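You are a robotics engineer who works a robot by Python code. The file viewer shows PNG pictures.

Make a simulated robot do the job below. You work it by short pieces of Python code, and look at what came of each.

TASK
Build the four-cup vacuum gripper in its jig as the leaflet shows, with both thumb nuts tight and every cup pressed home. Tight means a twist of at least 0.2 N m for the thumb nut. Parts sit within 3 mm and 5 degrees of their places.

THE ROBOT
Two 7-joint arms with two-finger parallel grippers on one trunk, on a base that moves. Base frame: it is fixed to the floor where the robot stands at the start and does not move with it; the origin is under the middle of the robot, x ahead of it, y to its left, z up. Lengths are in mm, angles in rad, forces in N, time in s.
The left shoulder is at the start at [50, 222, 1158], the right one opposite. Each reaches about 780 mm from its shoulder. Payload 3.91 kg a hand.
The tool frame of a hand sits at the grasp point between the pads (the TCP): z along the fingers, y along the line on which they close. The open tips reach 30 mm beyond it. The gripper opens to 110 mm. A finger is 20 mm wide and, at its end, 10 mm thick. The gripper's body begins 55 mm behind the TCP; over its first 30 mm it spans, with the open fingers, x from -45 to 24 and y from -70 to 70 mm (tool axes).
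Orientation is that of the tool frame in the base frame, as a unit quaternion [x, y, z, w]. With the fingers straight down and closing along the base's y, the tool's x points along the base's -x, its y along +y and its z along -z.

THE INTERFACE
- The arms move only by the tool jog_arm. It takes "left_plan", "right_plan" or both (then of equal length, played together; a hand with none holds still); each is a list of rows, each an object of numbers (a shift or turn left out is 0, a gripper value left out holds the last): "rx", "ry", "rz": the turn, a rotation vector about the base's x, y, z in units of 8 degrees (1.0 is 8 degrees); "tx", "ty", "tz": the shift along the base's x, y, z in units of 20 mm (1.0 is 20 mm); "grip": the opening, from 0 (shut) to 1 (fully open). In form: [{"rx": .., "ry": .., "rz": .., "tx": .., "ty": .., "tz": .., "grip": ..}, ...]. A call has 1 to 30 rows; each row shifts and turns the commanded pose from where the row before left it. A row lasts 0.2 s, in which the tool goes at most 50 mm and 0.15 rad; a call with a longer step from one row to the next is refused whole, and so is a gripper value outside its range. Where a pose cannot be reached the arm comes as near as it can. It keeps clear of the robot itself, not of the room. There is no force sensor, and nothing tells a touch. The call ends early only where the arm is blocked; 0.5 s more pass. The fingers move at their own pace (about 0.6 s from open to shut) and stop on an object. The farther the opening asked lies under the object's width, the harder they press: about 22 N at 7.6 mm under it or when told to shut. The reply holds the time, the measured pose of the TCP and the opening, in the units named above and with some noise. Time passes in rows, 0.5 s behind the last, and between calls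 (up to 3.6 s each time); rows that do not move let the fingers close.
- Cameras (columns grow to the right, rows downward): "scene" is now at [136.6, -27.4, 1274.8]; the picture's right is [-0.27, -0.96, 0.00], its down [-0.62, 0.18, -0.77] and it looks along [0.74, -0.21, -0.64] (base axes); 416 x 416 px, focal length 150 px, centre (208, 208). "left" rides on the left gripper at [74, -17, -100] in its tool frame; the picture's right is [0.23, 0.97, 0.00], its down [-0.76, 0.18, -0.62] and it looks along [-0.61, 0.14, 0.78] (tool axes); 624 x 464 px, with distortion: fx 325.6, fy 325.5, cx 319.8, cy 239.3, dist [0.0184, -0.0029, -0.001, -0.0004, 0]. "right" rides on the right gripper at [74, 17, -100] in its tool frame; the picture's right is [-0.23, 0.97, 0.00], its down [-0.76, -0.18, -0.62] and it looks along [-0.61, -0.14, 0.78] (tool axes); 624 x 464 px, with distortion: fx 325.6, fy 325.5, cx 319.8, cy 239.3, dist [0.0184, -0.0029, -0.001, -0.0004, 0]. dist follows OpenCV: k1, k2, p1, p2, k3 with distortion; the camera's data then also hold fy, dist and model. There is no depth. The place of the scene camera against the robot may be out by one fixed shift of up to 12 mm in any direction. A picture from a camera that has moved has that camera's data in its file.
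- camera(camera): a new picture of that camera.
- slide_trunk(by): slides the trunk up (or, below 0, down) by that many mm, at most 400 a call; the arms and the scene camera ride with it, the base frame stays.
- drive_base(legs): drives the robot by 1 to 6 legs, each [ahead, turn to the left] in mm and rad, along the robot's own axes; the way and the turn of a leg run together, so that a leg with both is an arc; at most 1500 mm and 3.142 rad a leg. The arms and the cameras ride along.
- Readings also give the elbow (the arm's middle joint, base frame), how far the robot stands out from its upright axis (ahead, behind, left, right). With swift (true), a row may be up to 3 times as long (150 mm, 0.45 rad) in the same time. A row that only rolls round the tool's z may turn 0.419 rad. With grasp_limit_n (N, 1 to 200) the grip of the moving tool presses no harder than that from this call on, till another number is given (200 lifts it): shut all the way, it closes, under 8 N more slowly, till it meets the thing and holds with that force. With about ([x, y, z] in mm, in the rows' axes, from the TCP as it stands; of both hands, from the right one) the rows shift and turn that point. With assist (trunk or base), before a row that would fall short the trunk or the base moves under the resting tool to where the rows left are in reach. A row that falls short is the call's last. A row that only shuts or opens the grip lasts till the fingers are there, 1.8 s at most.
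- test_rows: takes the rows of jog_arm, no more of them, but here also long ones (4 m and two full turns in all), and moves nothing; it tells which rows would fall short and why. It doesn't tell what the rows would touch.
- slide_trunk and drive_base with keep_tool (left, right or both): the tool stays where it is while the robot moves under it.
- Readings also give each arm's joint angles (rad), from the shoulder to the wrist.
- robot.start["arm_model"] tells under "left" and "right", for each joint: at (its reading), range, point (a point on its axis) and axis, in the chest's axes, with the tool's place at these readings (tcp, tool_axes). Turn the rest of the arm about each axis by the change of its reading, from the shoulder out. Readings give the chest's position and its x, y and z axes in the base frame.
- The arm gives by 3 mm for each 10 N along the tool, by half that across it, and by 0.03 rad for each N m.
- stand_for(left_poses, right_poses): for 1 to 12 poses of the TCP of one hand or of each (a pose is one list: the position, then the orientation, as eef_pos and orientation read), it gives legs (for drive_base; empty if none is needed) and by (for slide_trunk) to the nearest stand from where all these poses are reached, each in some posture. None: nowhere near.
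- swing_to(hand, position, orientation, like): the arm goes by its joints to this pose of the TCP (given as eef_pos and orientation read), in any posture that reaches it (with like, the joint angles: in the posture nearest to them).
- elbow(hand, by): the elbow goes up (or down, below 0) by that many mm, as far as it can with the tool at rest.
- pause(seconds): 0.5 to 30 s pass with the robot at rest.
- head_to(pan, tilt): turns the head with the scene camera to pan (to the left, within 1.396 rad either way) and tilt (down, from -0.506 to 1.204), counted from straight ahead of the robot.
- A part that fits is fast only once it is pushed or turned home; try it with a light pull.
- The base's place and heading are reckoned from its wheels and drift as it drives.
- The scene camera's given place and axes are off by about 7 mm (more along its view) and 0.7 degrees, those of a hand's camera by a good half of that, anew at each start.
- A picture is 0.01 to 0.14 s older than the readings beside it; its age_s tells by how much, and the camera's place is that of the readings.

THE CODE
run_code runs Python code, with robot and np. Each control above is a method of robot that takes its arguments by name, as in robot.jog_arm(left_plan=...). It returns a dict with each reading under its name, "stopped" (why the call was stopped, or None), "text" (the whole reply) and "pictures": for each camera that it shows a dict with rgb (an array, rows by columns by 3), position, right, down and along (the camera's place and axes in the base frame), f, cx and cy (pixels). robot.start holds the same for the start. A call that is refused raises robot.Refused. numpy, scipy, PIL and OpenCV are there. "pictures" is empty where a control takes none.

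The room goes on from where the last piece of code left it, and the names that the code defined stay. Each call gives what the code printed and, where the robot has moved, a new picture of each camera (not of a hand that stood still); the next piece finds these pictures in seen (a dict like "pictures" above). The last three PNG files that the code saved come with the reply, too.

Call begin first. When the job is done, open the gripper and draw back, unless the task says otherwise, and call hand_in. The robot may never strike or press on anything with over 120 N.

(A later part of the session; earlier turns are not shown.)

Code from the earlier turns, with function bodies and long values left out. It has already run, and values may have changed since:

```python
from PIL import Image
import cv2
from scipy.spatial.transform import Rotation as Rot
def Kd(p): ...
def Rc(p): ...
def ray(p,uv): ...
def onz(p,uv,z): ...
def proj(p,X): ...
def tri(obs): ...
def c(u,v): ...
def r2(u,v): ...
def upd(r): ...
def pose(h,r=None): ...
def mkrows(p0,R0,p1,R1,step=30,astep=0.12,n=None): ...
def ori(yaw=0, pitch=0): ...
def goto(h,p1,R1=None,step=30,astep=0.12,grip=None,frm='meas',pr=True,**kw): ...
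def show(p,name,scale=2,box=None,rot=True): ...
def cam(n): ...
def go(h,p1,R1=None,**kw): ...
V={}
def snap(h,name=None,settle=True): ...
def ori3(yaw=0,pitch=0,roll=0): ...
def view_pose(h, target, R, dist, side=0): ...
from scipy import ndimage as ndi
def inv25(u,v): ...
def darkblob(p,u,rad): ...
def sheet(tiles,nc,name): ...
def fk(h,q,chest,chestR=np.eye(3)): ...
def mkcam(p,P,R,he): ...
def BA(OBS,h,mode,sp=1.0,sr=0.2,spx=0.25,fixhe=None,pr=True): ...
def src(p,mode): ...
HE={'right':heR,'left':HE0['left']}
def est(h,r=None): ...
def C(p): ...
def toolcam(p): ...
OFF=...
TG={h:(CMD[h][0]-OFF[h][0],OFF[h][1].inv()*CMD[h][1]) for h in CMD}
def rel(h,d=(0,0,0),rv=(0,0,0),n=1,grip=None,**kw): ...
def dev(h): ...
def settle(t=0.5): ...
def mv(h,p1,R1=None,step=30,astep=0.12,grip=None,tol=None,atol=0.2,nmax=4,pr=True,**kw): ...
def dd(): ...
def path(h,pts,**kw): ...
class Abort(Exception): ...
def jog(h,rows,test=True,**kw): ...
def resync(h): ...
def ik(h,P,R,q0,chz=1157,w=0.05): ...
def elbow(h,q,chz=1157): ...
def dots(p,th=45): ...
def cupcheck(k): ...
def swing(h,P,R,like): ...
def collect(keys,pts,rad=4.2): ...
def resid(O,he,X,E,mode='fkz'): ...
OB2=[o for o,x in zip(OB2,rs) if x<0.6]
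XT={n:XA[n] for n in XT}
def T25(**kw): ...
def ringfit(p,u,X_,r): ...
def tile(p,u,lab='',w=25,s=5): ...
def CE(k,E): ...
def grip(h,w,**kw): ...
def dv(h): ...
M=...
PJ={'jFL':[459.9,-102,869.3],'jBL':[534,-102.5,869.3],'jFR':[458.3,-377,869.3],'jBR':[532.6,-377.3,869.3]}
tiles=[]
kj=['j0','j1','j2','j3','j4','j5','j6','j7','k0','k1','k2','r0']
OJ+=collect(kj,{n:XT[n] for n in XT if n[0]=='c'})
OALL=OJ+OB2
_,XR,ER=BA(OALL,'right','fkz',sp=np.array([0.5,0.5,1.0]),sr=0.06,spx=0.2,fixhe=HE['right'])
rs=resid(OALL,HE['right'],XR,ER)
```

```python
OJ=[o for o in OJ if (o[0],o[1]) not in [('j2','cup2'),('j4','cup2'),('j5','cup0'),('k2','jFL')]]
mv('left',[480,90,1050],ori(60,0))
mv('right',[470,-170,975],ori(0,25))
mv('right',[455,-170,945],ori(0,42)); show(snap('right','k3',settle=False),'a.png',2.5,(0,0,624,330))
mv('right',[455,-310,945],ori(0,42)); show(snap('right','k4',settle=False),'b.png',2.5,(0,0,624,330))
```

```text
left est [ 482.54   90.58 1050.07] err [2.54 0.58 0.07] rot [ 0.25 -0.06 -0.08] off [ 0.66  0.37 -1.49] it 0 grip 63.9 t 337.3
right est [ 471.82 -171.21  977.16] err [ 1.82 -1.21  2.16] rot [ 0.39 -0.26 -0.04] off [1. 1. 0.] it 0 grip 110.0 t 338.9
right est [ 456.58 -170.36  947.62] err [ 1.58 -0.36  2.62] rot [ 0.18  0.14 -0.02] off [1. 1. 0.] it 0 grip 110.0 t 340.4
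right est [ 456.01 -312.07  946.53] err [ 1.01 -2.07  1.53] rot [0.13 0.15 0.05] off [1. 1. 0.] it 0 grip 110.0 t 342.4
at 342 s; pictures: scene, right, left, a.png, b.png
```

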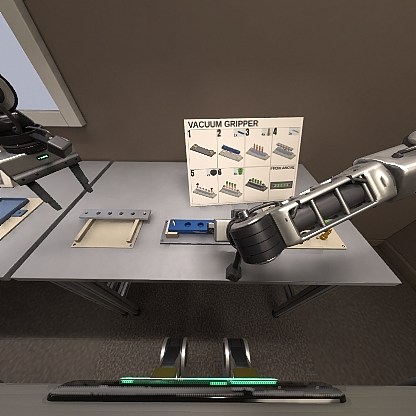

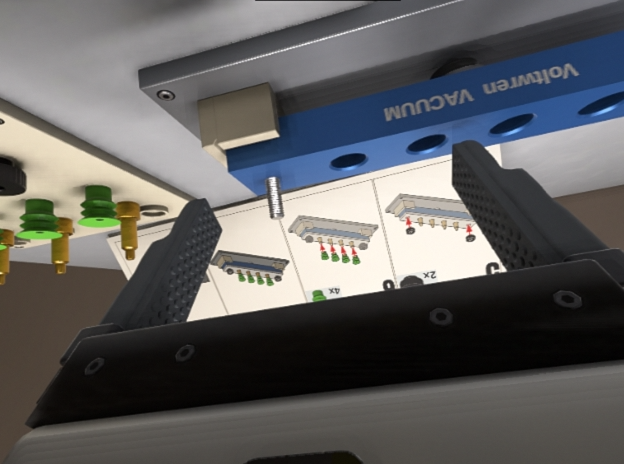

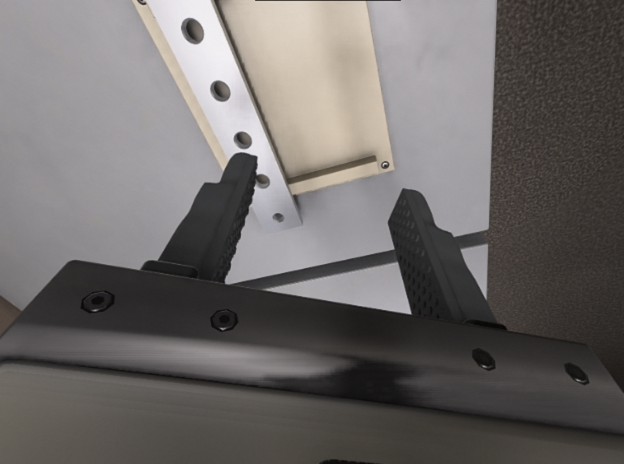

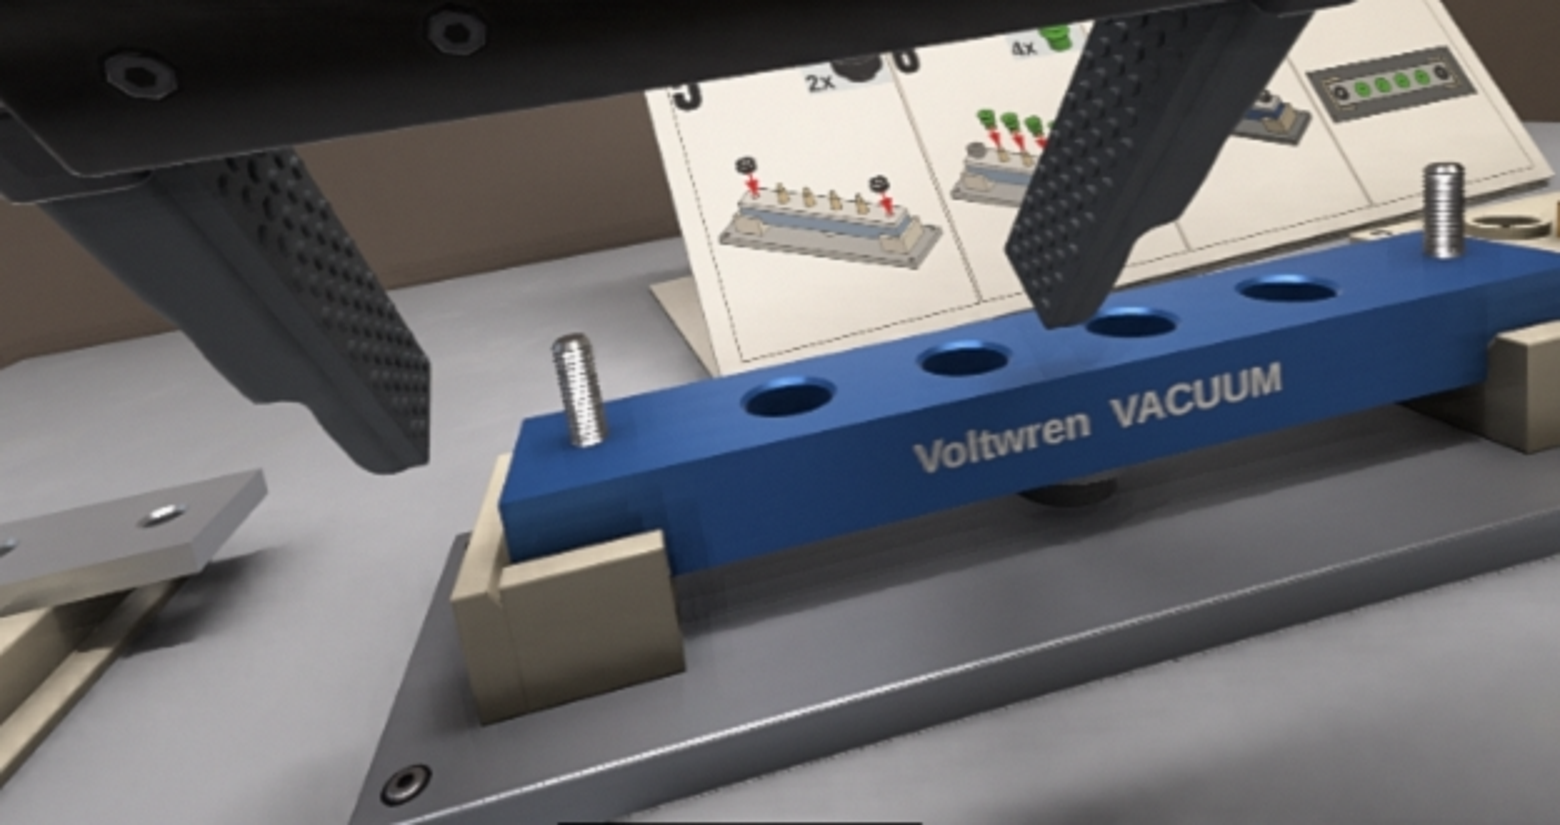

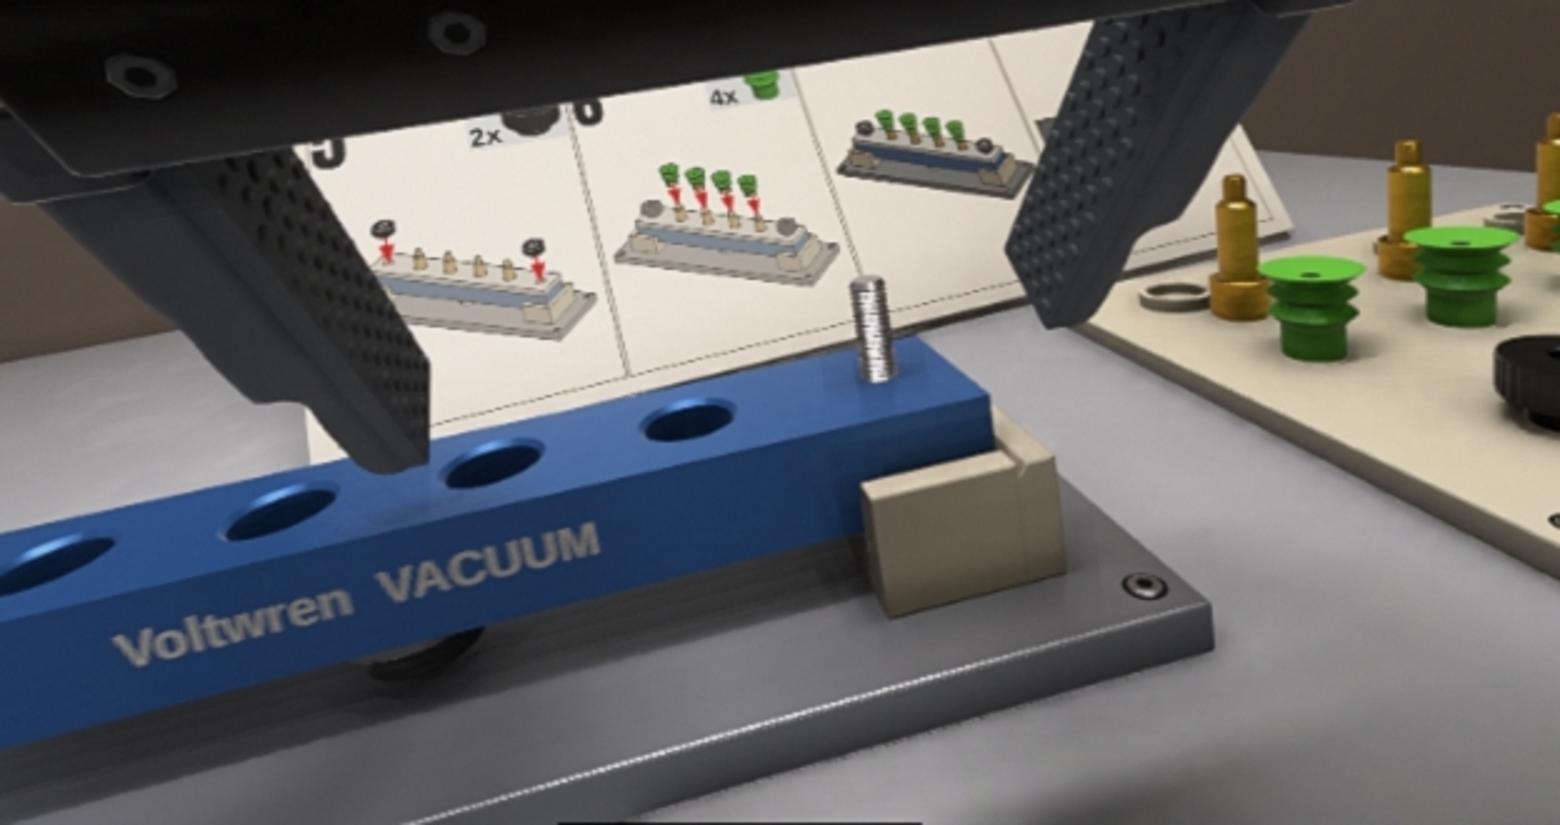

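```python
mv('right',[470,-320,990],ori(0,20))
M={'BL':dict(k3=(523,421)),'FL':dict(k3=(499,502)),'BR':dict(k4=(918,335)),'FR':dict(k4=(989,395)),'stL':dict(k3=(570,338)),'stR':dict(k3=(1445,165),k4=(866,279)),'jFL':dict(k3=(406,783)),'jFR':dict(k4=(1145,585))}
OJ+=[(k,n,np.array(inv25(*uv))) for n,d in M.items() for k,uv in d.items()]
OJ+=collect(['k4'],{n:XT[n] for n in ['cup0','cup1']})
OALL=OJ+OB2
_,XR,ER=BA(OALL,'right','fkz',sp=np.array([0.5,0.5,1.0]),sr=0.06,spx=0.2,fixhe=HE['right'])
rs=resid(OALL,HE['right'],XR,ER); print([(o[0],o[1],round(x,2)) for o,x in zip(OALL,rs) if x>0.5])
for n in XR: print(n,XR[n])
def onx(p,uv,x):
    o,v=ray(p,uv); return o+v*(x-o[0])/v[0]
def ony(p,uv,y):
    o,v=ray(p,uv); return o+v*(y-o[1])/v[1]
p=CE('k3',ER); print('L block bottom',onx(p,inv25(690,573),475.2),'nest top',onx(p,inv25(662,533),467.3),'nest foot',onx(p,inv25(685,670),467.3))
p=CE('k4',ER); print('R block bottom',onx(p,inv25(855,532),474.5),'nest top',onx(p,inv25(871,499),466.5),'nest foot',onx(p,inv25(888,618),466.5))
```

```text
right est [ 470.34 -321.7   990.9 ] err [ 0.34 -1.7   0.9 ] rot [ 0.05 -0.2   0.03] off [1. 1. 0.] it 0 grip 110.0 t 344.1
fkz cost 97.2 he [0. 0. 0. 0. 0. 0.] +- [5. 5. 5. 1. 1. 1.] px rms 0.14318611693872393 E rms [0.32 0.35 0.84 0.02 0.03 0.04]
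[('k2', 'FL', np.float64(0.87)), ('k1', 'BR', np.float64(0.58)), ('k0', 'FR', np.float64(0.64)), ('k2', 'stL', np.float64(0.79)), ('k0', 'stR', np.float64(0.98)), ('k1', 'stR', np.float64(0.62))]
BL [ 515.17 -122.15  906.27]
BR [ 513.85 -357.85  906.39]
FL [ 475.38 -122.21  907.22]
FR [ 474.4  -357.53  906.13]
cup0 [ 534.05 -484.71  892.36]
cup1 [ 533.81 -534.71  892.42]
cup2 [ 533.57 -584.69  892.45]
cup3 [ 533.31 -634.59  892.53]
jBL [ 530.71 -103.72  875.2 ]
jBR [ 531.69 -376.79  870.61]
jFL [ 459.23 -102.41  871.15]
jFR [ 457.73 -376.24  870.71]
p0 [ 495.26 -179.93  893.25]
p1 [ 495.06 -219.92  892.54]
p2 [ 494.7  -259.84  892.73]
p3 [ 494.71 -300.01  892.15]
s0 [ 621.17 -458.2   868.77]
s1 [ 446.33 -661.2   868.8 ]
s2 [ 620.06 -661.98  869.  ]
s3 [ 447.26 -457.34  868.63]
stL [ 495.05 -138.16  928.75]
stR [ 494.49 -341.92  928.23]
L block bottom [ 475.2  -153.02  884.74] nest top [ 467.3  -149.66  898.48] nest foot [ 467.3  -149.05  871.37]
R block bottom [ 474.5  -327.14  884.48] nest top [ 466.5  -329.29  895.15] nest foot [ 466.5  -329.25  870.78]
at 344 s; pictures: scene, right
```

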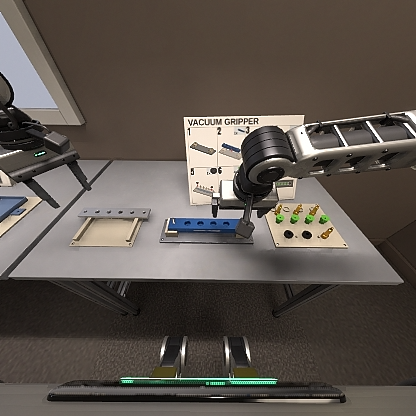

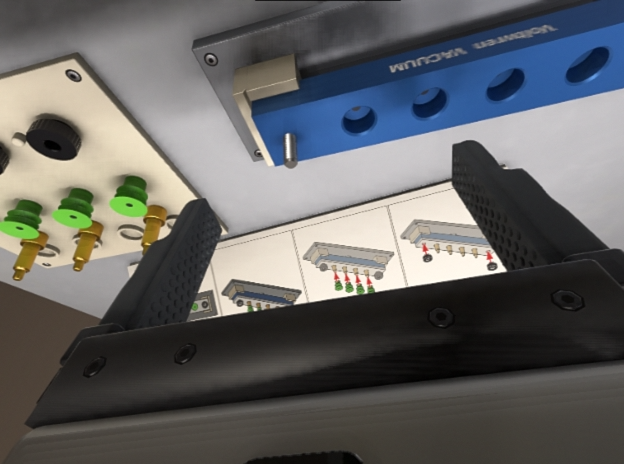

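```python
XR['jBL']=np.array([533.2,-102.9,870.9])
aa=np.linspace(0,2*np.pi,40,endpoint=False); CIRC=np.c_[np.cos(aa),np.sin(aa),0*aa]
def sil(p,base,segs,box,ss=4,Rm=None):
    x0,y0,x1,y1=box; m=np.zeros(((y1-y0)*ss,(x1-x0)*ss),np.uint8)
    for z0,r0,z1,r1 in segs:
        L=np.vstack([CIRC*r0+[0,0,z0],CIRC*r1+[0,0,z1]])
        if Rm is not None: L=Rm.apply(L)
        u=proj(p,L+base); u=((u-[x0,y0]+0.5)*ss-0.5)
        hull=cv2.convexHull((u*16).round().astype(np.int32)); cv2.fillConvexPoly(m,hull,255,cv2.LINE_8,4)
    m=cv2.erode(m,np.array([[0,1,0],[1,1,1],[0,1,0]],np.uint8))*0.5+m*0.5
    return cv2.GaussianBlur(cv2.resize(m.astype(np.float32)/255,(x1-x0,y1-y0),interpolation=cv2.INTER_AREA),(0,0),0.7)
def gold(p):
    im=p['rgb'].astype(np.float32); s_=(im[...,0]-im[...,2])/(im[...,0]+8)
    return np.clip((s_-0.27)/0.35,0,1)*(im[...,0]>im[...,1])
def gripmask(p):
    return p['rgb'].astype(float).max(2)<95
def stemsegs(d): return [(0,d[0],d[1],d[0]),(d[1],d[2],d[3]-1,d[2]),(d[3]-1,d[2],d[3],d[2]-1),(d[3],d[4],d[5]-1,d[4]),(d[5]-1,d[4],d[5],d[4]-1)]
ZT=868.5
g={}
for n,(u1,u2,u3) in {'A':((544,320),(502,343),(510,305)),'B':((752,271),(784,280),(770,253)),'C':((921,247),(1002,250),(980,217)),'D':((1024,537),(1190,667),(1197,463))}.items():
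    g[n]=T25(t1=u1,t2=u2,t3=u3)[0]; print(n,g[n])
ks=['d0','d1','d4','d5','d6','d7','d8','d9','d10','d11','d12']
CM={k:CE(k,ER) for k in ks}; GM={k:gold(V[k]) for k in ks}
items=[]
for j,n in enumerate(g):
    for k in ks:
        u=proj(CM[k],[[g[n][0],g[n][1],ZT],[g[n][0],g[n][1],ZT+52]]); b=np.r_[u.min(0)-26,u.max(0)+26].astype(int)
        if b[0]<-8 or b[1]<-8 or b[2]>630: continue
        b=np.clip(b,0,[624,464,624,464]); im=V[k]['rgb'][b[1]:b[3],b[0]:b[2]].astype(float)
        w=~ndi.binary_dilation(((im.max(2)<100)&(im.max(2)-im.min(2)<15))|(im[...,1]>im[...,0]+10),iterations=2)
        items.append((j,k,tuple(b),w))
def f(x):
    out=[]
    for j,k,b,w in items:
        out.append(((sil(CM[k],np.r_[x[6+2*j:8+2*j],ZT],stemsegs(x[:6]),b)-GM[k][b[1]:b[3],b[0]:b[2]])*w).ravel())
    return np.concatenate(out)
def gn(f,x,h=0.3,it=6):
    x=np.array(x,float)
    for i in range(it):
        r=f(x); J=np.array([(f(x+h*e)-f(x-h*e))/(2*h) for e in np.eye(len(x))]).T
        w=1/np.sqrt(1+(r/0.4)**2); dx=-np.linalg.lstsq(J*w[:,None],r*w,rcond=None)[0]; x+=np.clip(dx,-2,2)
    return x
xs=gn(f,np.r_[9,13,6,40,3.5,49,np.ravel([g[n][:2]+[-0.6,-1.3] for n in g])],it=6); print(xs[:6],xs[6:].reshape(-1,2))
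def overlay(p,base,segs,b,s=4,Rm=None):
    m=cv2.resize(sil(p,base,segs,b,Rm=Rm),None,fx=s,fy=s,interpolation=cv2.INTER_LINEAR)
    t=cv2.resize(p['rgb'][b[1]:b[3],b[0]:b[2]],None,fx=s,fy=s,interpolation=cv2.INTER_CUBIC).copy()
    cs,_=cv2.findContours((m>0.5).astype(np.uint8),cv2.RETR_EXTERNAL,cv2.CHAIN_APPROX_NONE); cv2.drawContours(t,cs,-1,(255,0,255),1); return t
def pad(t,H,W):
    o=np.zeros((H,W,3),np.uint8); t=t[:H,:W]; o[:t.shape[0],:t.shape[1]]=t; return o
sheet([pad(overlay(CM[k],np.r_[xs[6+2*j:8+2*j],ZT],stemsegs(xs[:6]),b),480,330) for j,k,b,w in items if k in('d5','d6','d12')],4,'a.png')
```

```text
A [ 570.32 -491.26  916.42]
B [ 573.42 -558.66  915.37]
C [ 568.79 -615.    916.69]
D [ 474.54 -608.01  916.97]
[ 8.29 14.11  5.51 39.45  3.01 48.24] [[ 571.29 -492.12]
 [ 572.74 -560.13]
 [ 569.63 -617.86]
 [ 474.48 -610.58]]
at 344 s; pictures: a.png
```

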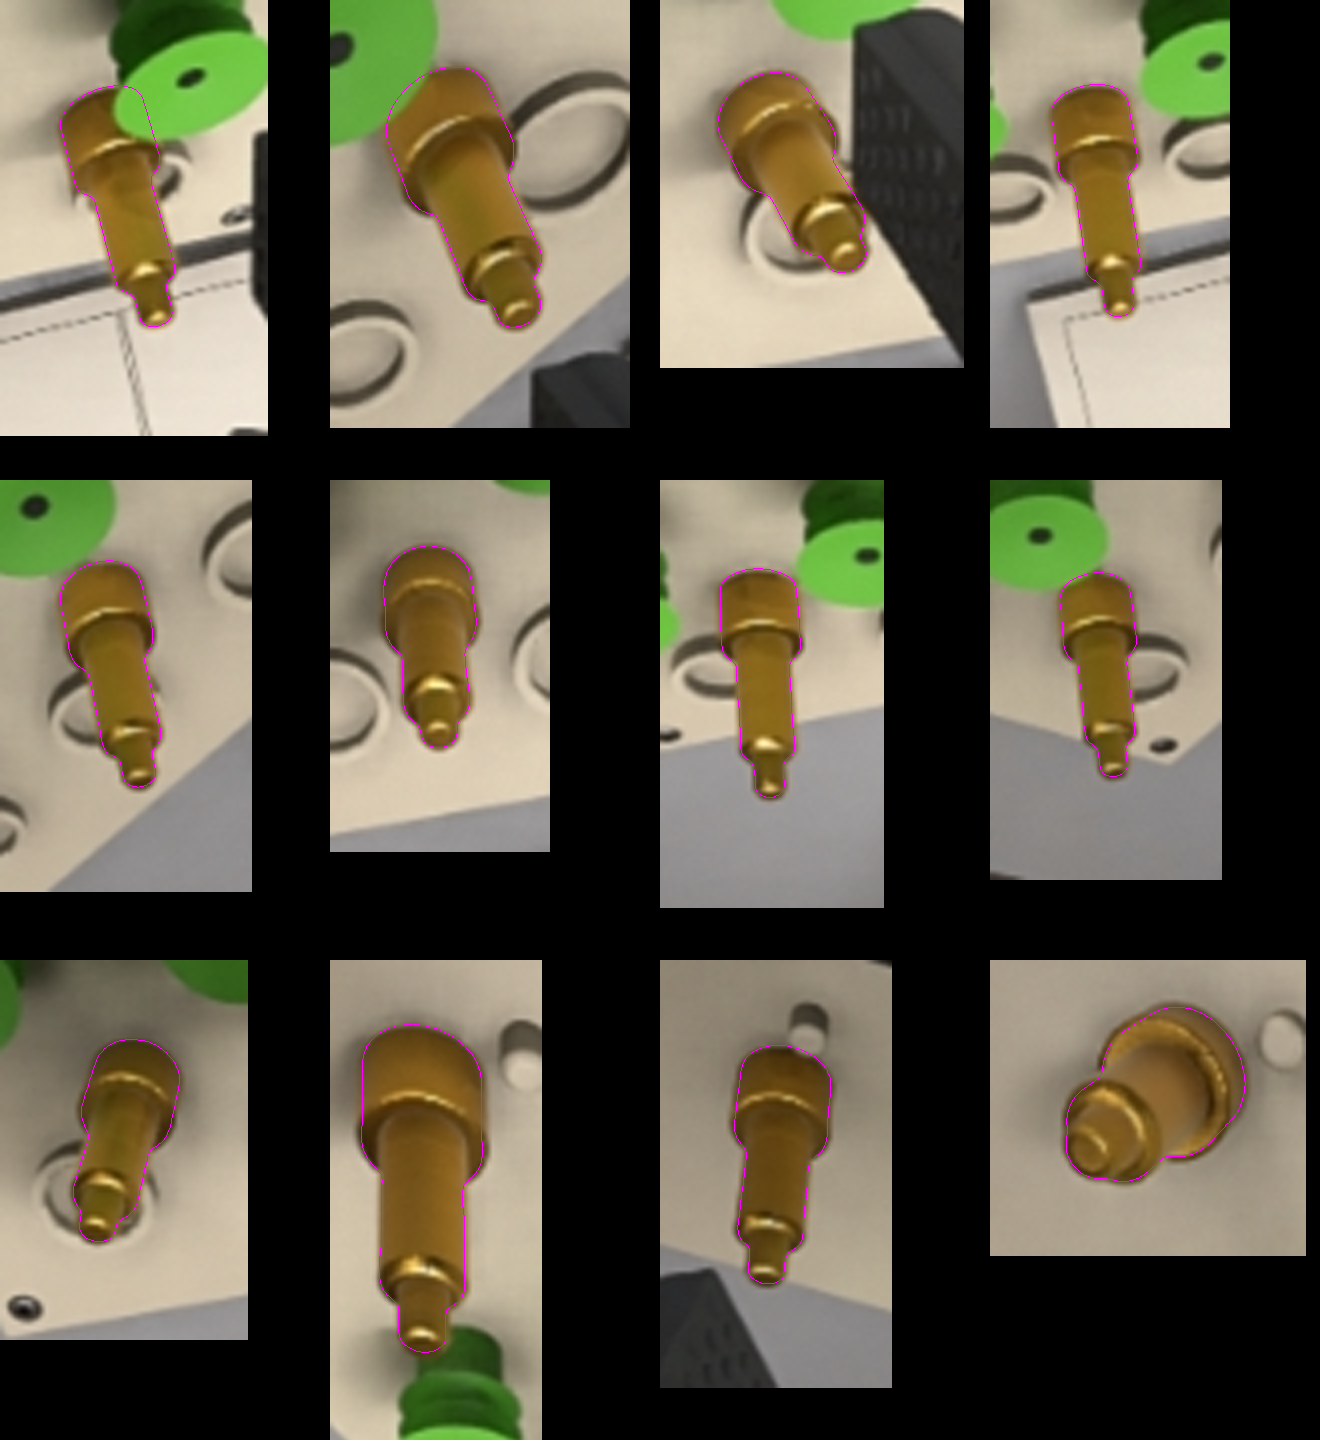

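```python
SD=np.array([8.4,14.1,5.55,39.5,3.05,48.3]); STEM=dict(zip('ABCD',xs[6:].reshape(-1,2)))
def fitsil(p,base,segs,maskf,free='xy',wf=None,Rm=None,it=5):
    zmax=max(s_[2] for s_ in segs); rmax=max(max(s_[1],s_[3]) for s_ in segs)
    L=np.vstack([CIRC*(rmax+6)+[0,0,-2],CIRC*(rmax+6)+[0,0,zmax+2]])
    if Rm is not None: L=Rm.apply(L)
    u=proj(p,L+base); b=tuple(np.clip(np.r_[u.min(0),u.max(0)].astype(int),0,[624,464,624,464]))
    im=p['rgb'][b[1]:b[3],b[0]:b[2]].astype(float); G=maskf(p)[b[1]:b[3],b[0]:b[2]]
    w=wf(im) if wf else np.ones(G.shape)
    def mk(x):
        B=np.array(base,float); rv=np.zeros(3)
        for c_,v in zip(free,x):
            if c_ in 'xyz': B['xyz'.index(c_)]+=v
            else: rv['abc'.index(c_)]=v
        return B,Rot.from_rotvec(rv,degrees=True)*(Rm if Rm is not None else Rot.identity())
    def f(x):
        B,R_=mk(x); return ((sil(p,B,segs,b,Rm=R_)-G)*w).ravel()
    x=gn(f,np.zeros(len(free)),it=it); B,R_=mk(x)
    return B,x,overlay(p,B,segs,b,Rm=R_,s=5)
def wgold(im): return ~ndi.binary_dilation(((im.max(2)<110)&(im.max(2)-im.min(2)<15))|(im[...,1]>im[...,0]+10)&(im[...,1]>im[...,2]+10),iterations=2)
OFF['right']=(np.array([0.6,1.6,-1.0]),Rot.from_rotvec([-0.1,0.05,0.0],degrees=True))
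mv('right',[520,-450,1000],ori(0,0),grip=34)
mv('right',[*STEM['A'],965],ori(0,0),tol=0.8,atol=0.35)
p=C(snap('right','sA0',settle=False)); B,x,t=fitsil(p,np.r_[STEM['A'],ZT],stemsegs(SD),gold,wf=wgold); print(B,x); Image.fromarray(t).save('b.png')
cupcheck('sA0'); show(p,'a.png',2.5,(0,0,624,330))
```

```text
right est [ 520.19 -451.61 1001.23] err [ 0.19 -1.61  1.23] rot [ 0.09 -0.31 -0.21] off [ 0.6  1.6 -1. ] it 0 grip 34.0 t 346.0
right est [ 571.06 -492.43  965.27] err [-0.23 -0.31  0.27] rot [ 0.03  0.31 -0.24] off [ 0.77  2.51 -2.43] it 1 grip 34.0 t 348.4
[ 570.81 -492.27  868.5 ] [-0.48 -0.15]
0 [-0.37 -0.42 -0.45]
1 [-0.36 -0.43 -0.46]
2 [-0.39 -0.48 -0.46]
3 [-0.39 -0.58 -0.48]
at 348 s; pictures: scene, right, b.png, a.png
```

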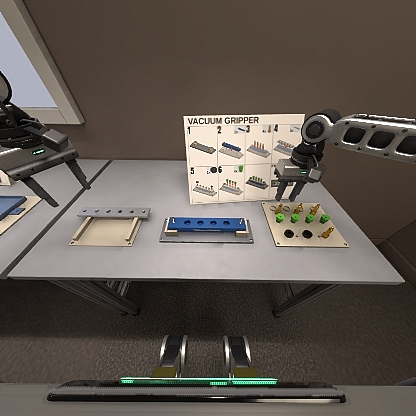

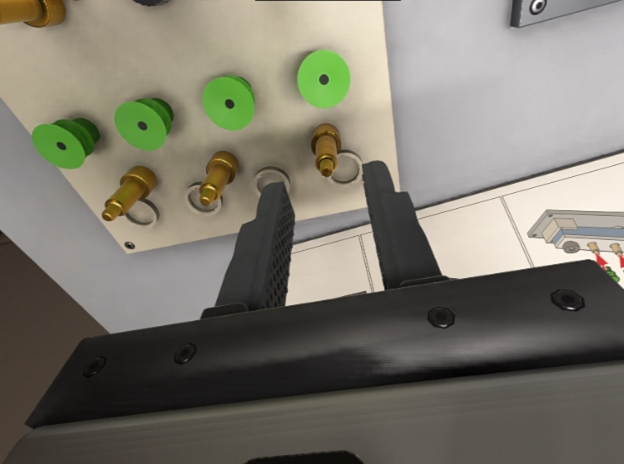

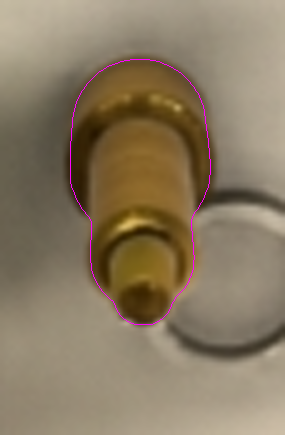

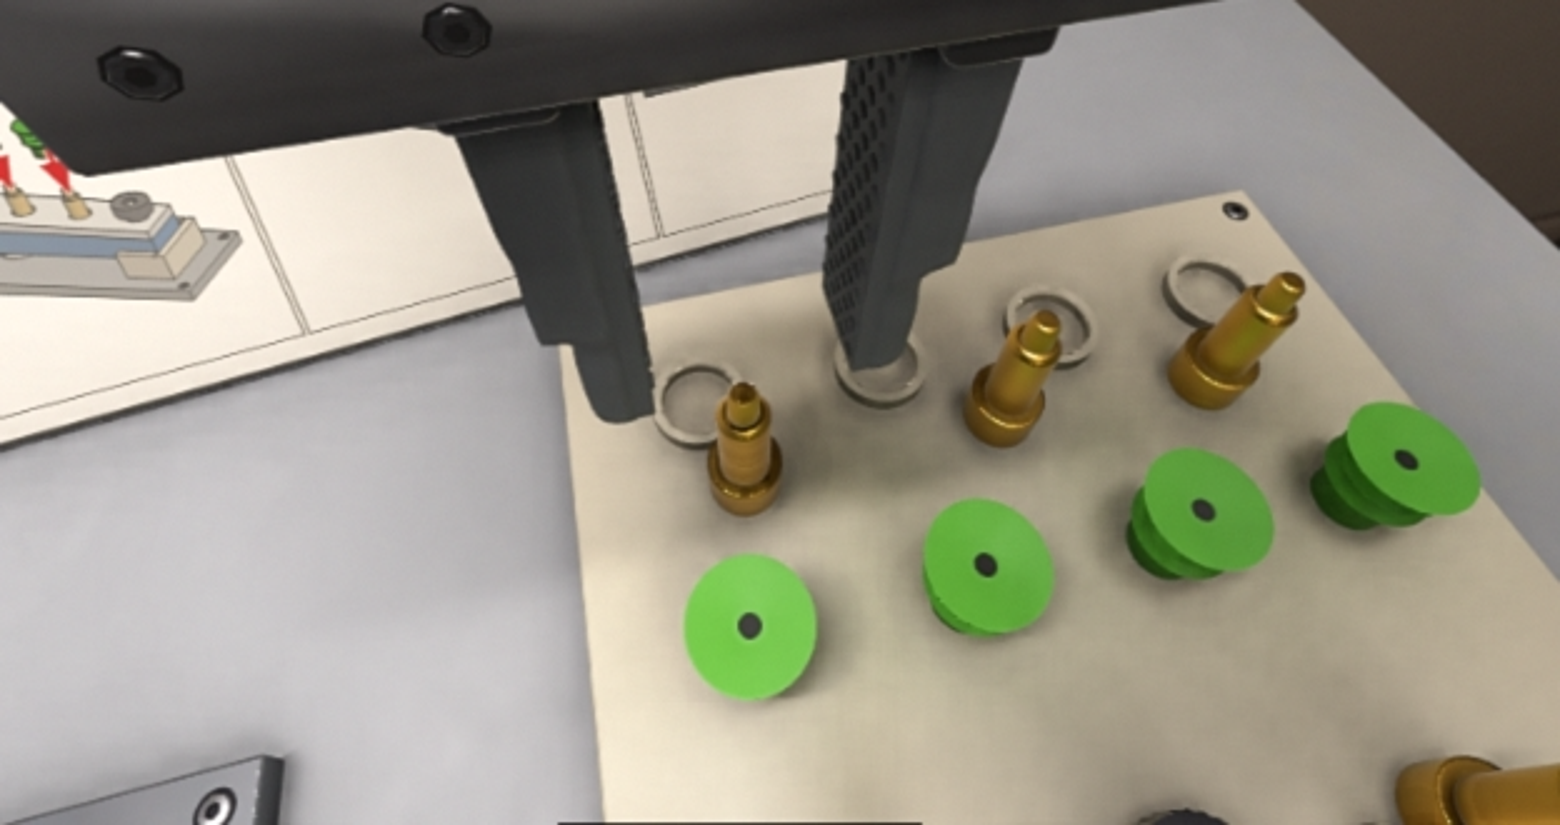

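```python
def gripseq(h,ws,**kw):
    r=jog(h,[{'grip':w/110} for w in ws],test=False,**kw); r=settle(); print(h,'grip',r[h+'_grip_width'],'dv',dv(h)); return r
def inhand(k,z0,segs,maskf,wf,free='xy'):
    """object held along tool z; returns its base point in the tool frame"""
    p=toolcam(V[k]); B,x,t=fitsil(p,np.array([0,0,z0],float),segs,maskf,free=free,wf=wf,Rm=Rot.from_euler('y',180,degrees=True)); return B,x,t
mv('right',[571.0,-492.3,916],step=10,tol=0.7,atol=0.35)
p=C(snap('right','sA1',settle=False)); B,x,t1=fitsil(p,np.r_[STEM['A'],ZT],stemsegs(SD),gold,wf=wgold); print(B,est('right')[0]); cupcheck('sA1')
gripseq('right',[20,16,12,8,4,0])
zg=est('right')[0][2]-ZT
mv('right',[571.0,-492.3,975],step=12)
snap('right','sA2',settle=False); B,x,t2=inhand('sA2',zg,stemsegs(SD),gold,wgold); print(B,x)
sheet([pad(t1,700,400),pad(t2,700,400)],2,'b.png')
show(V['sA2'],'a.png',2.5,(0,0,624,330))
```

```text
right est [ 571.03 -492.17  915.94] err [ 0.03  0.13 -0.06] rot [0.1  0.25 0.24] off [ 0.76  2.75 -2.16] it 2 grip 34.0 t 352.3
[ 571.16 -492.31  868.5 ] [ 571.03 -492.17  915.94]
0 [-0.04 -0.44 -0.45]
1 [-0.1  -0.65 -0.46]
2 [-0.17 -0.82 -0.46]
right grip 10.9 dv [ 0.06  0.57 -0.06  0.1   0.25  0.3 ]
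right est [ 569.9  -492.06  974.72] err [-1.1   0.24 -0.28] rot [0.1  0.31 0.17] off [ 0.76  2.75 -2.16] it 0 grip 10.9 t 356.2
[-0.38 -0.13 47.44] [-0.38 -0.13]
at 356 s; pictures: scene, right, b.png, a.png
```

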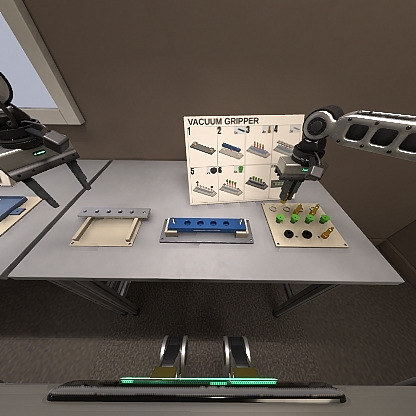

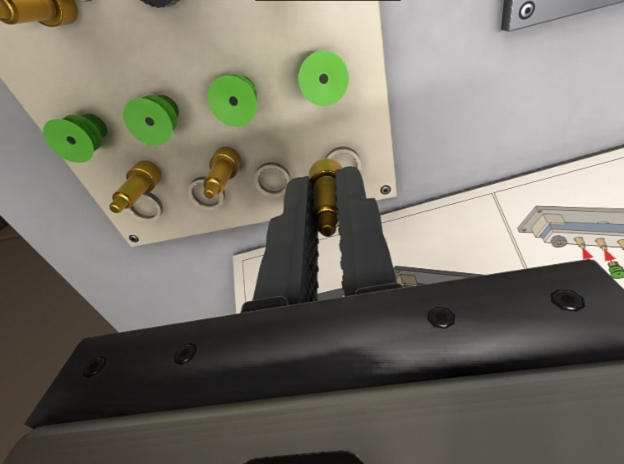

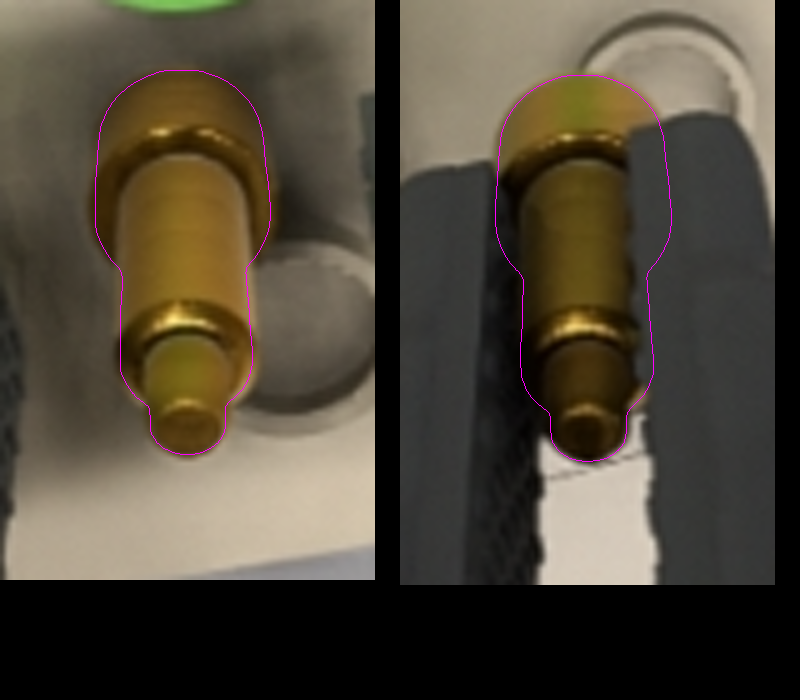

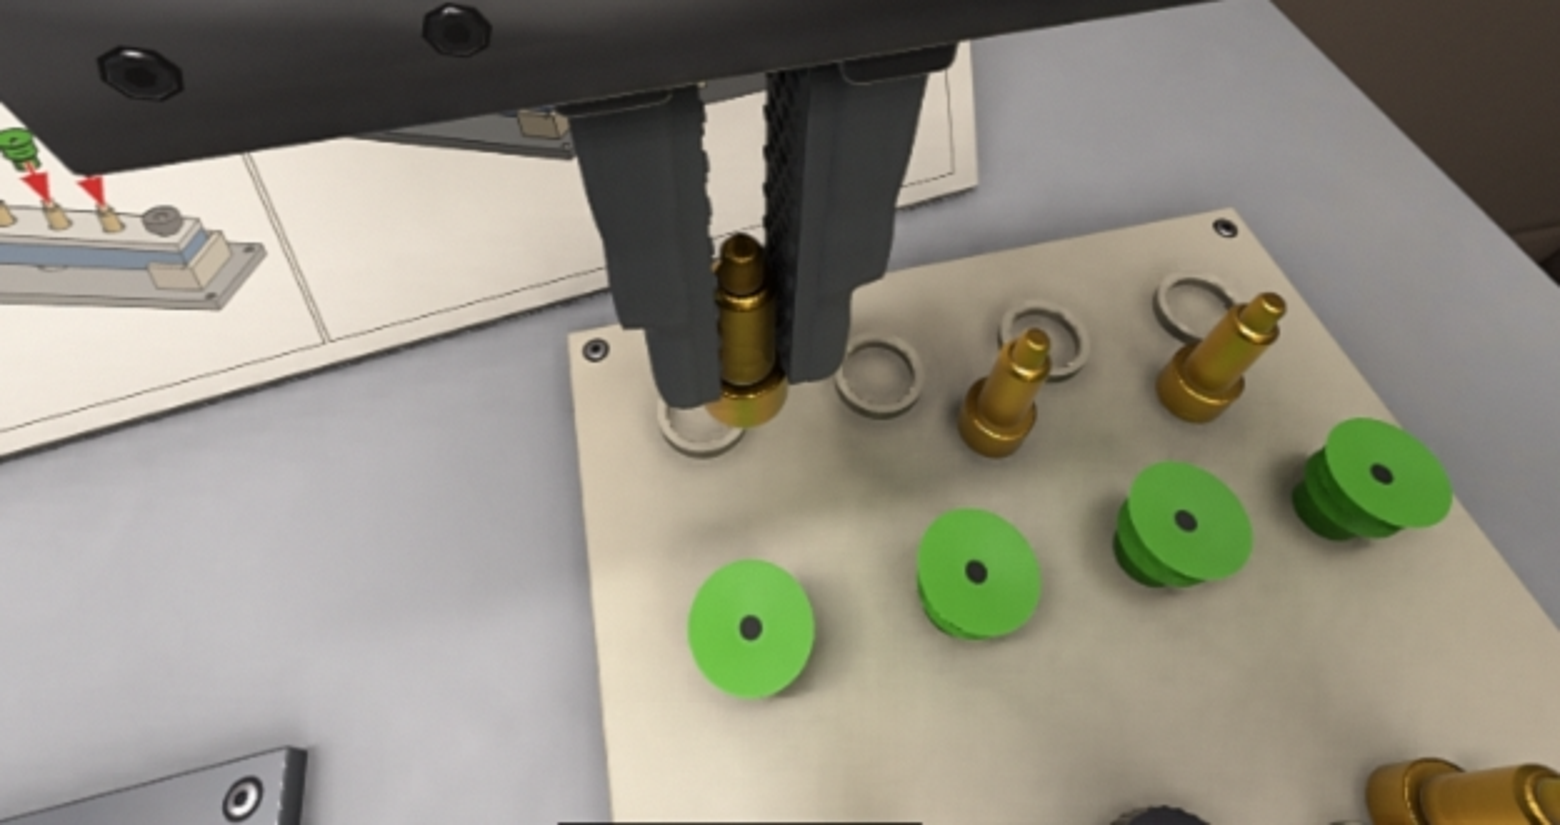

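```python
PK=[np.array(v) for v in [(495.25,-179.95),(495.05,-219.95),(494.85,-259.95),(494.65,-299.95)]]; ZB=906.4; ZP=892.6
STUD={'L':np.array([495.4,-138.0]),'R':np.array([494.45,-341.9])}
def draw(p,curves,name,scale=4,box=(200,60,450,260),rot=True):
    t=cv2.resize(p['rgb'][box[1]:box[3],box[0]:box[2]],None,fx=scale,fy=scale,interpolation=cv2.INTER_CUBIC).copy()
    for Xs,col in curves:
        u=(np.atleast_2d(proj(p,Xs))-box[:2]+0.5)*scale-0.5
        for q in u: cv2.circle(t,(int(round(q[0]*4)),int(round(q[1]*4))),4,col,-1,cv2.LINE_AA,2)
    if rot: t=t[::-1,::-1]
    if name: Image.fromarray(np.ascontiguousarray(t)).save(name)
    return t
def circ(c,z,r): return CIRC*r+[c[0],c[1],z]
def blockcurves(): return [(circ(c,ZB,10.5),(255,255,0)) for c in PK]+[(circ(c,ZP,2.8),(255,0,0)) for c in PK]
mv('right',[560,-490,1005],step=20)
mv('right',[*PK[0],1005],step=25)
mv('right',[*(PK[0]+[-0.3,0.1]),962],step=12,tol=0.6,atol=0.35)
p=C(snap('right','sA3',settle=False)); draw(p,blockcurves(),'a.png',box=(130,40,480,260))
```

```text
right est [ 559.   -489.55 1003.05] err [-1.    0.45 -1.95] rot [0.05 0.28 0.3 ] off [ 0.76  2.75 -2.16] it 0 grip 10.9 t 357.6
right est [ 495.71 -177.86 1003.9 ] err [ 0.46  2.09 -1.1 ] rot [0.03 0.33 0.29] off [ 0.76  2.75 -2.16] it 0 grip 10.9 t 361.1
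right est [ 495.15 -180.3   962.83] err [ 0.2  -0.45  0.83] rot [-0.18 -0.02 -0.12] off [-0.5   1.6  -0.18] it 3 grip 10.9 t 366.8
at 367 s; pictures: scene, right, a.png
```

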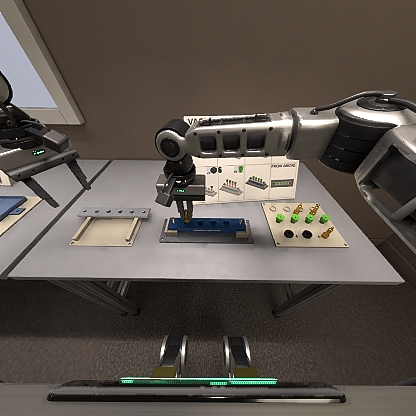

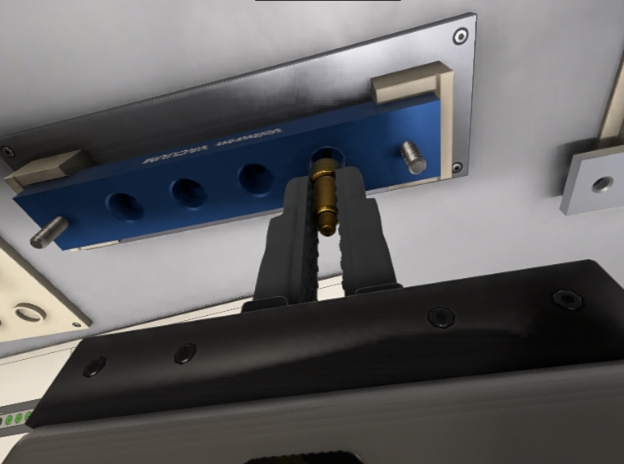

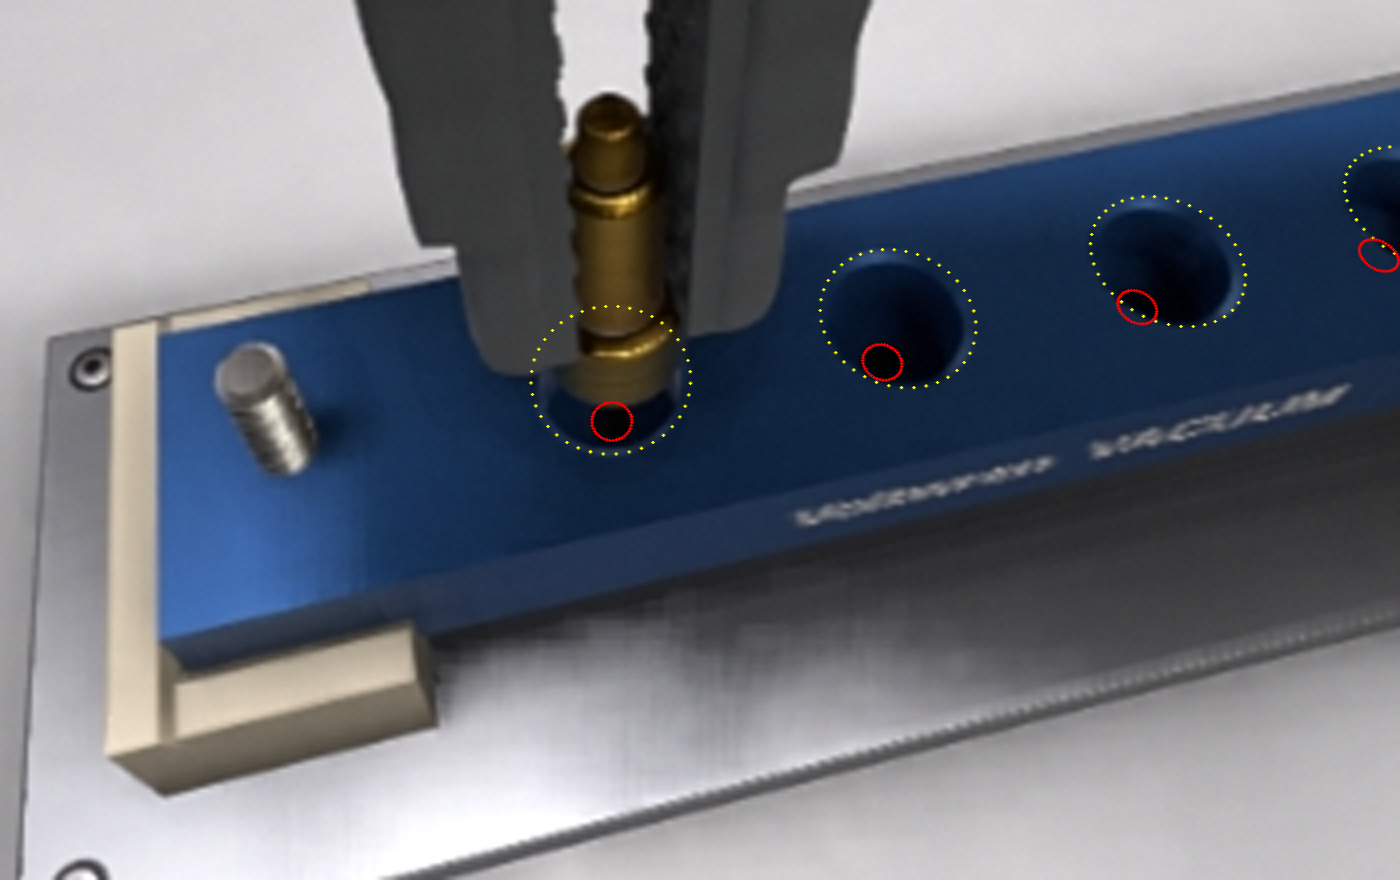

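```python
def descend(h,zend,step=3,lim=2.5,pr=True):
    d0=dv(h)
    while TG[h][0][2]>zend+0.01:
        s_=min(step,TG[h][0][2]-zend); rel(h,(0,0,-s_),n=1); settle(); d=dv(h)
        if pr: print('z %.1f'%TG[h][0][2],d)
        if d[2]-d0[2]>lim: print('contact at',est(h)[0]); return False
    return True
mv('right',TG['right'][0]+[0,0.3,-3],pr=False)
descend('right',937,step=3)
p=C(snap('right','sA4',settle=False)); draw(p,blockcurves(),'a.png',box=(130,40,480,260))
```

```text
z 956.0 [ 0.19 -0.21  0.37 -0.13 -0.08 -0.12]
z 953.0 [-0.09  0.06 -0.35 -0.17 -0.   -0.1 ]
z 950.0 [-0.01 -0.33 -0.66 -0.22 -0.02 -0.08]
z 947.0 [-0.28 -0.01  0.28 -0.2  -0.04 -0.  ]
z 944.0 [ 0.34 -0.21  0.62 -0.18 -0.07 -0.2 ]
z 941.0 [-0.26 -0.27  0.57 -0.18 -0.08 -0.11]
z 938.0 [-0.14 -0.58  0.95 -0.21  0.01 -0.2 ]
z 937.0 [-0.08 -0.21  1.95 -0.09 -0.   -0.14]
at 376 s; pictures: scene, right, a.png
```

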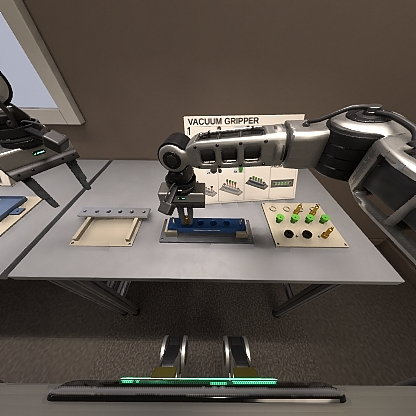

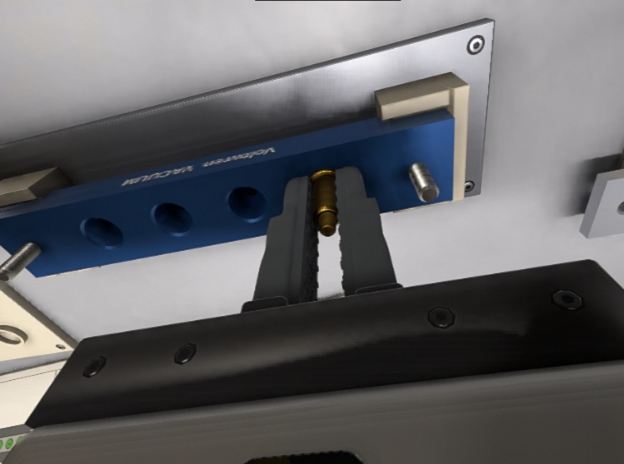

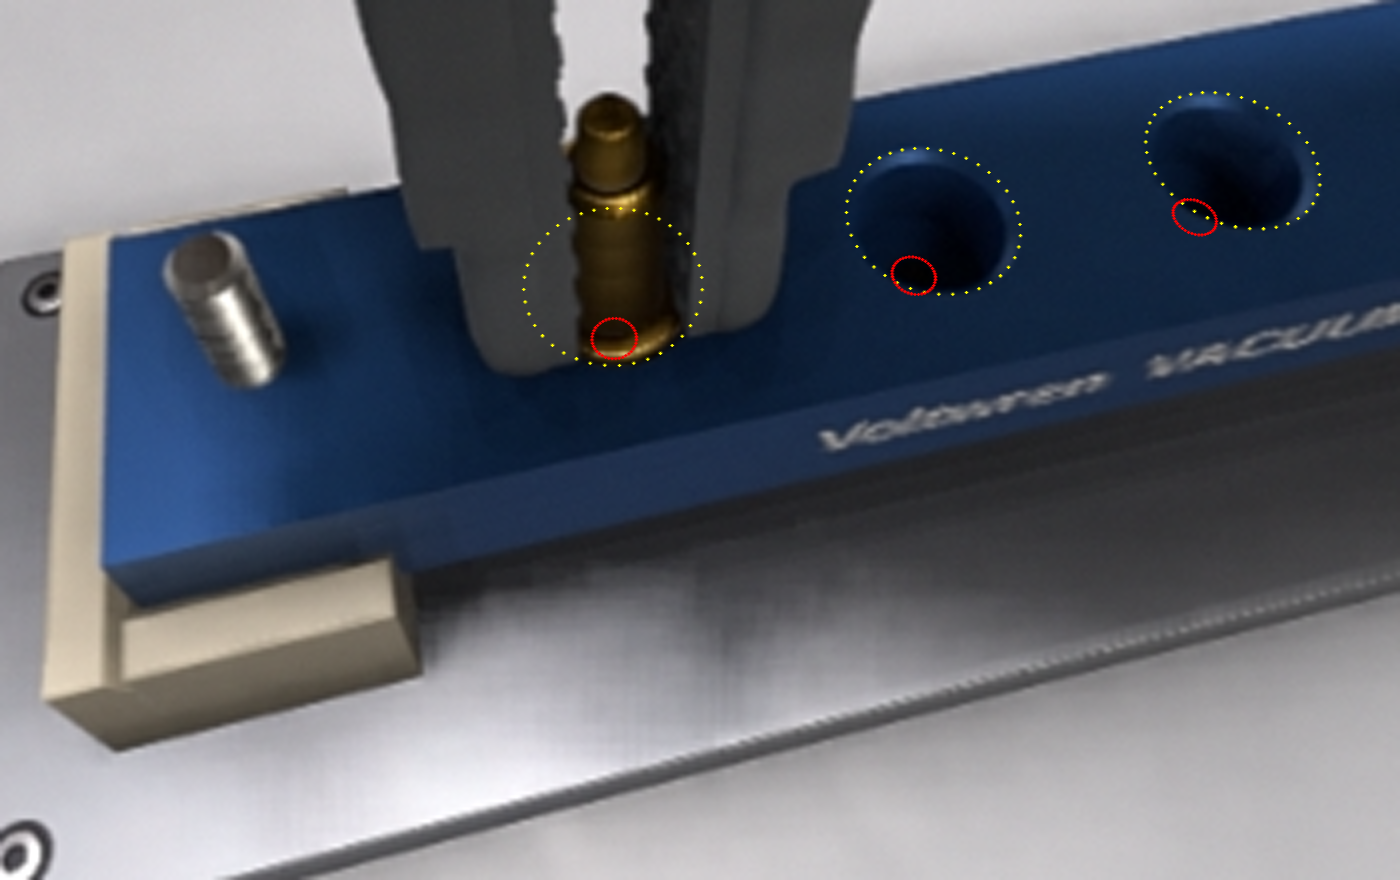

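```python
descend('right',935,step=2,lim=9)
rel('right',(0,0,3),n=1)
gripseq('right',[12,18,24])
mv('right',[*PK[0],1000],step=12)
p=C(snap('right','sA5',settle=False)); B,x,t1=fitsil(p,np.r_[PK[0],ZP],stemsegs(SD)[1:],gold,wf=wgold); print(B,x)
show(p,'a.png',2.5,(0,0,624,330)); Image.fromarray(t1).save('b.png')
```

```text
z 935.0 [ 0.27 -0.09  4.47 -0.18  0.14 -0.1 ]
right grip 23.7 dv [-0.18 -0.61  1.29 -0.21  0.01 -0.19]
right est [ 496.28 -180.01 1001.02] err [ 1.03 -0.06  1.02] rot [-0.26 -0.14 -0.06] off [-0.5   1.6  -0.18] it 0 grip 23.7 t 381.0
[ 493.43 -179.86  892.6 ] [-1.82  0.09]
at 381 s; pictures: scene, right, a.png, b.png
```

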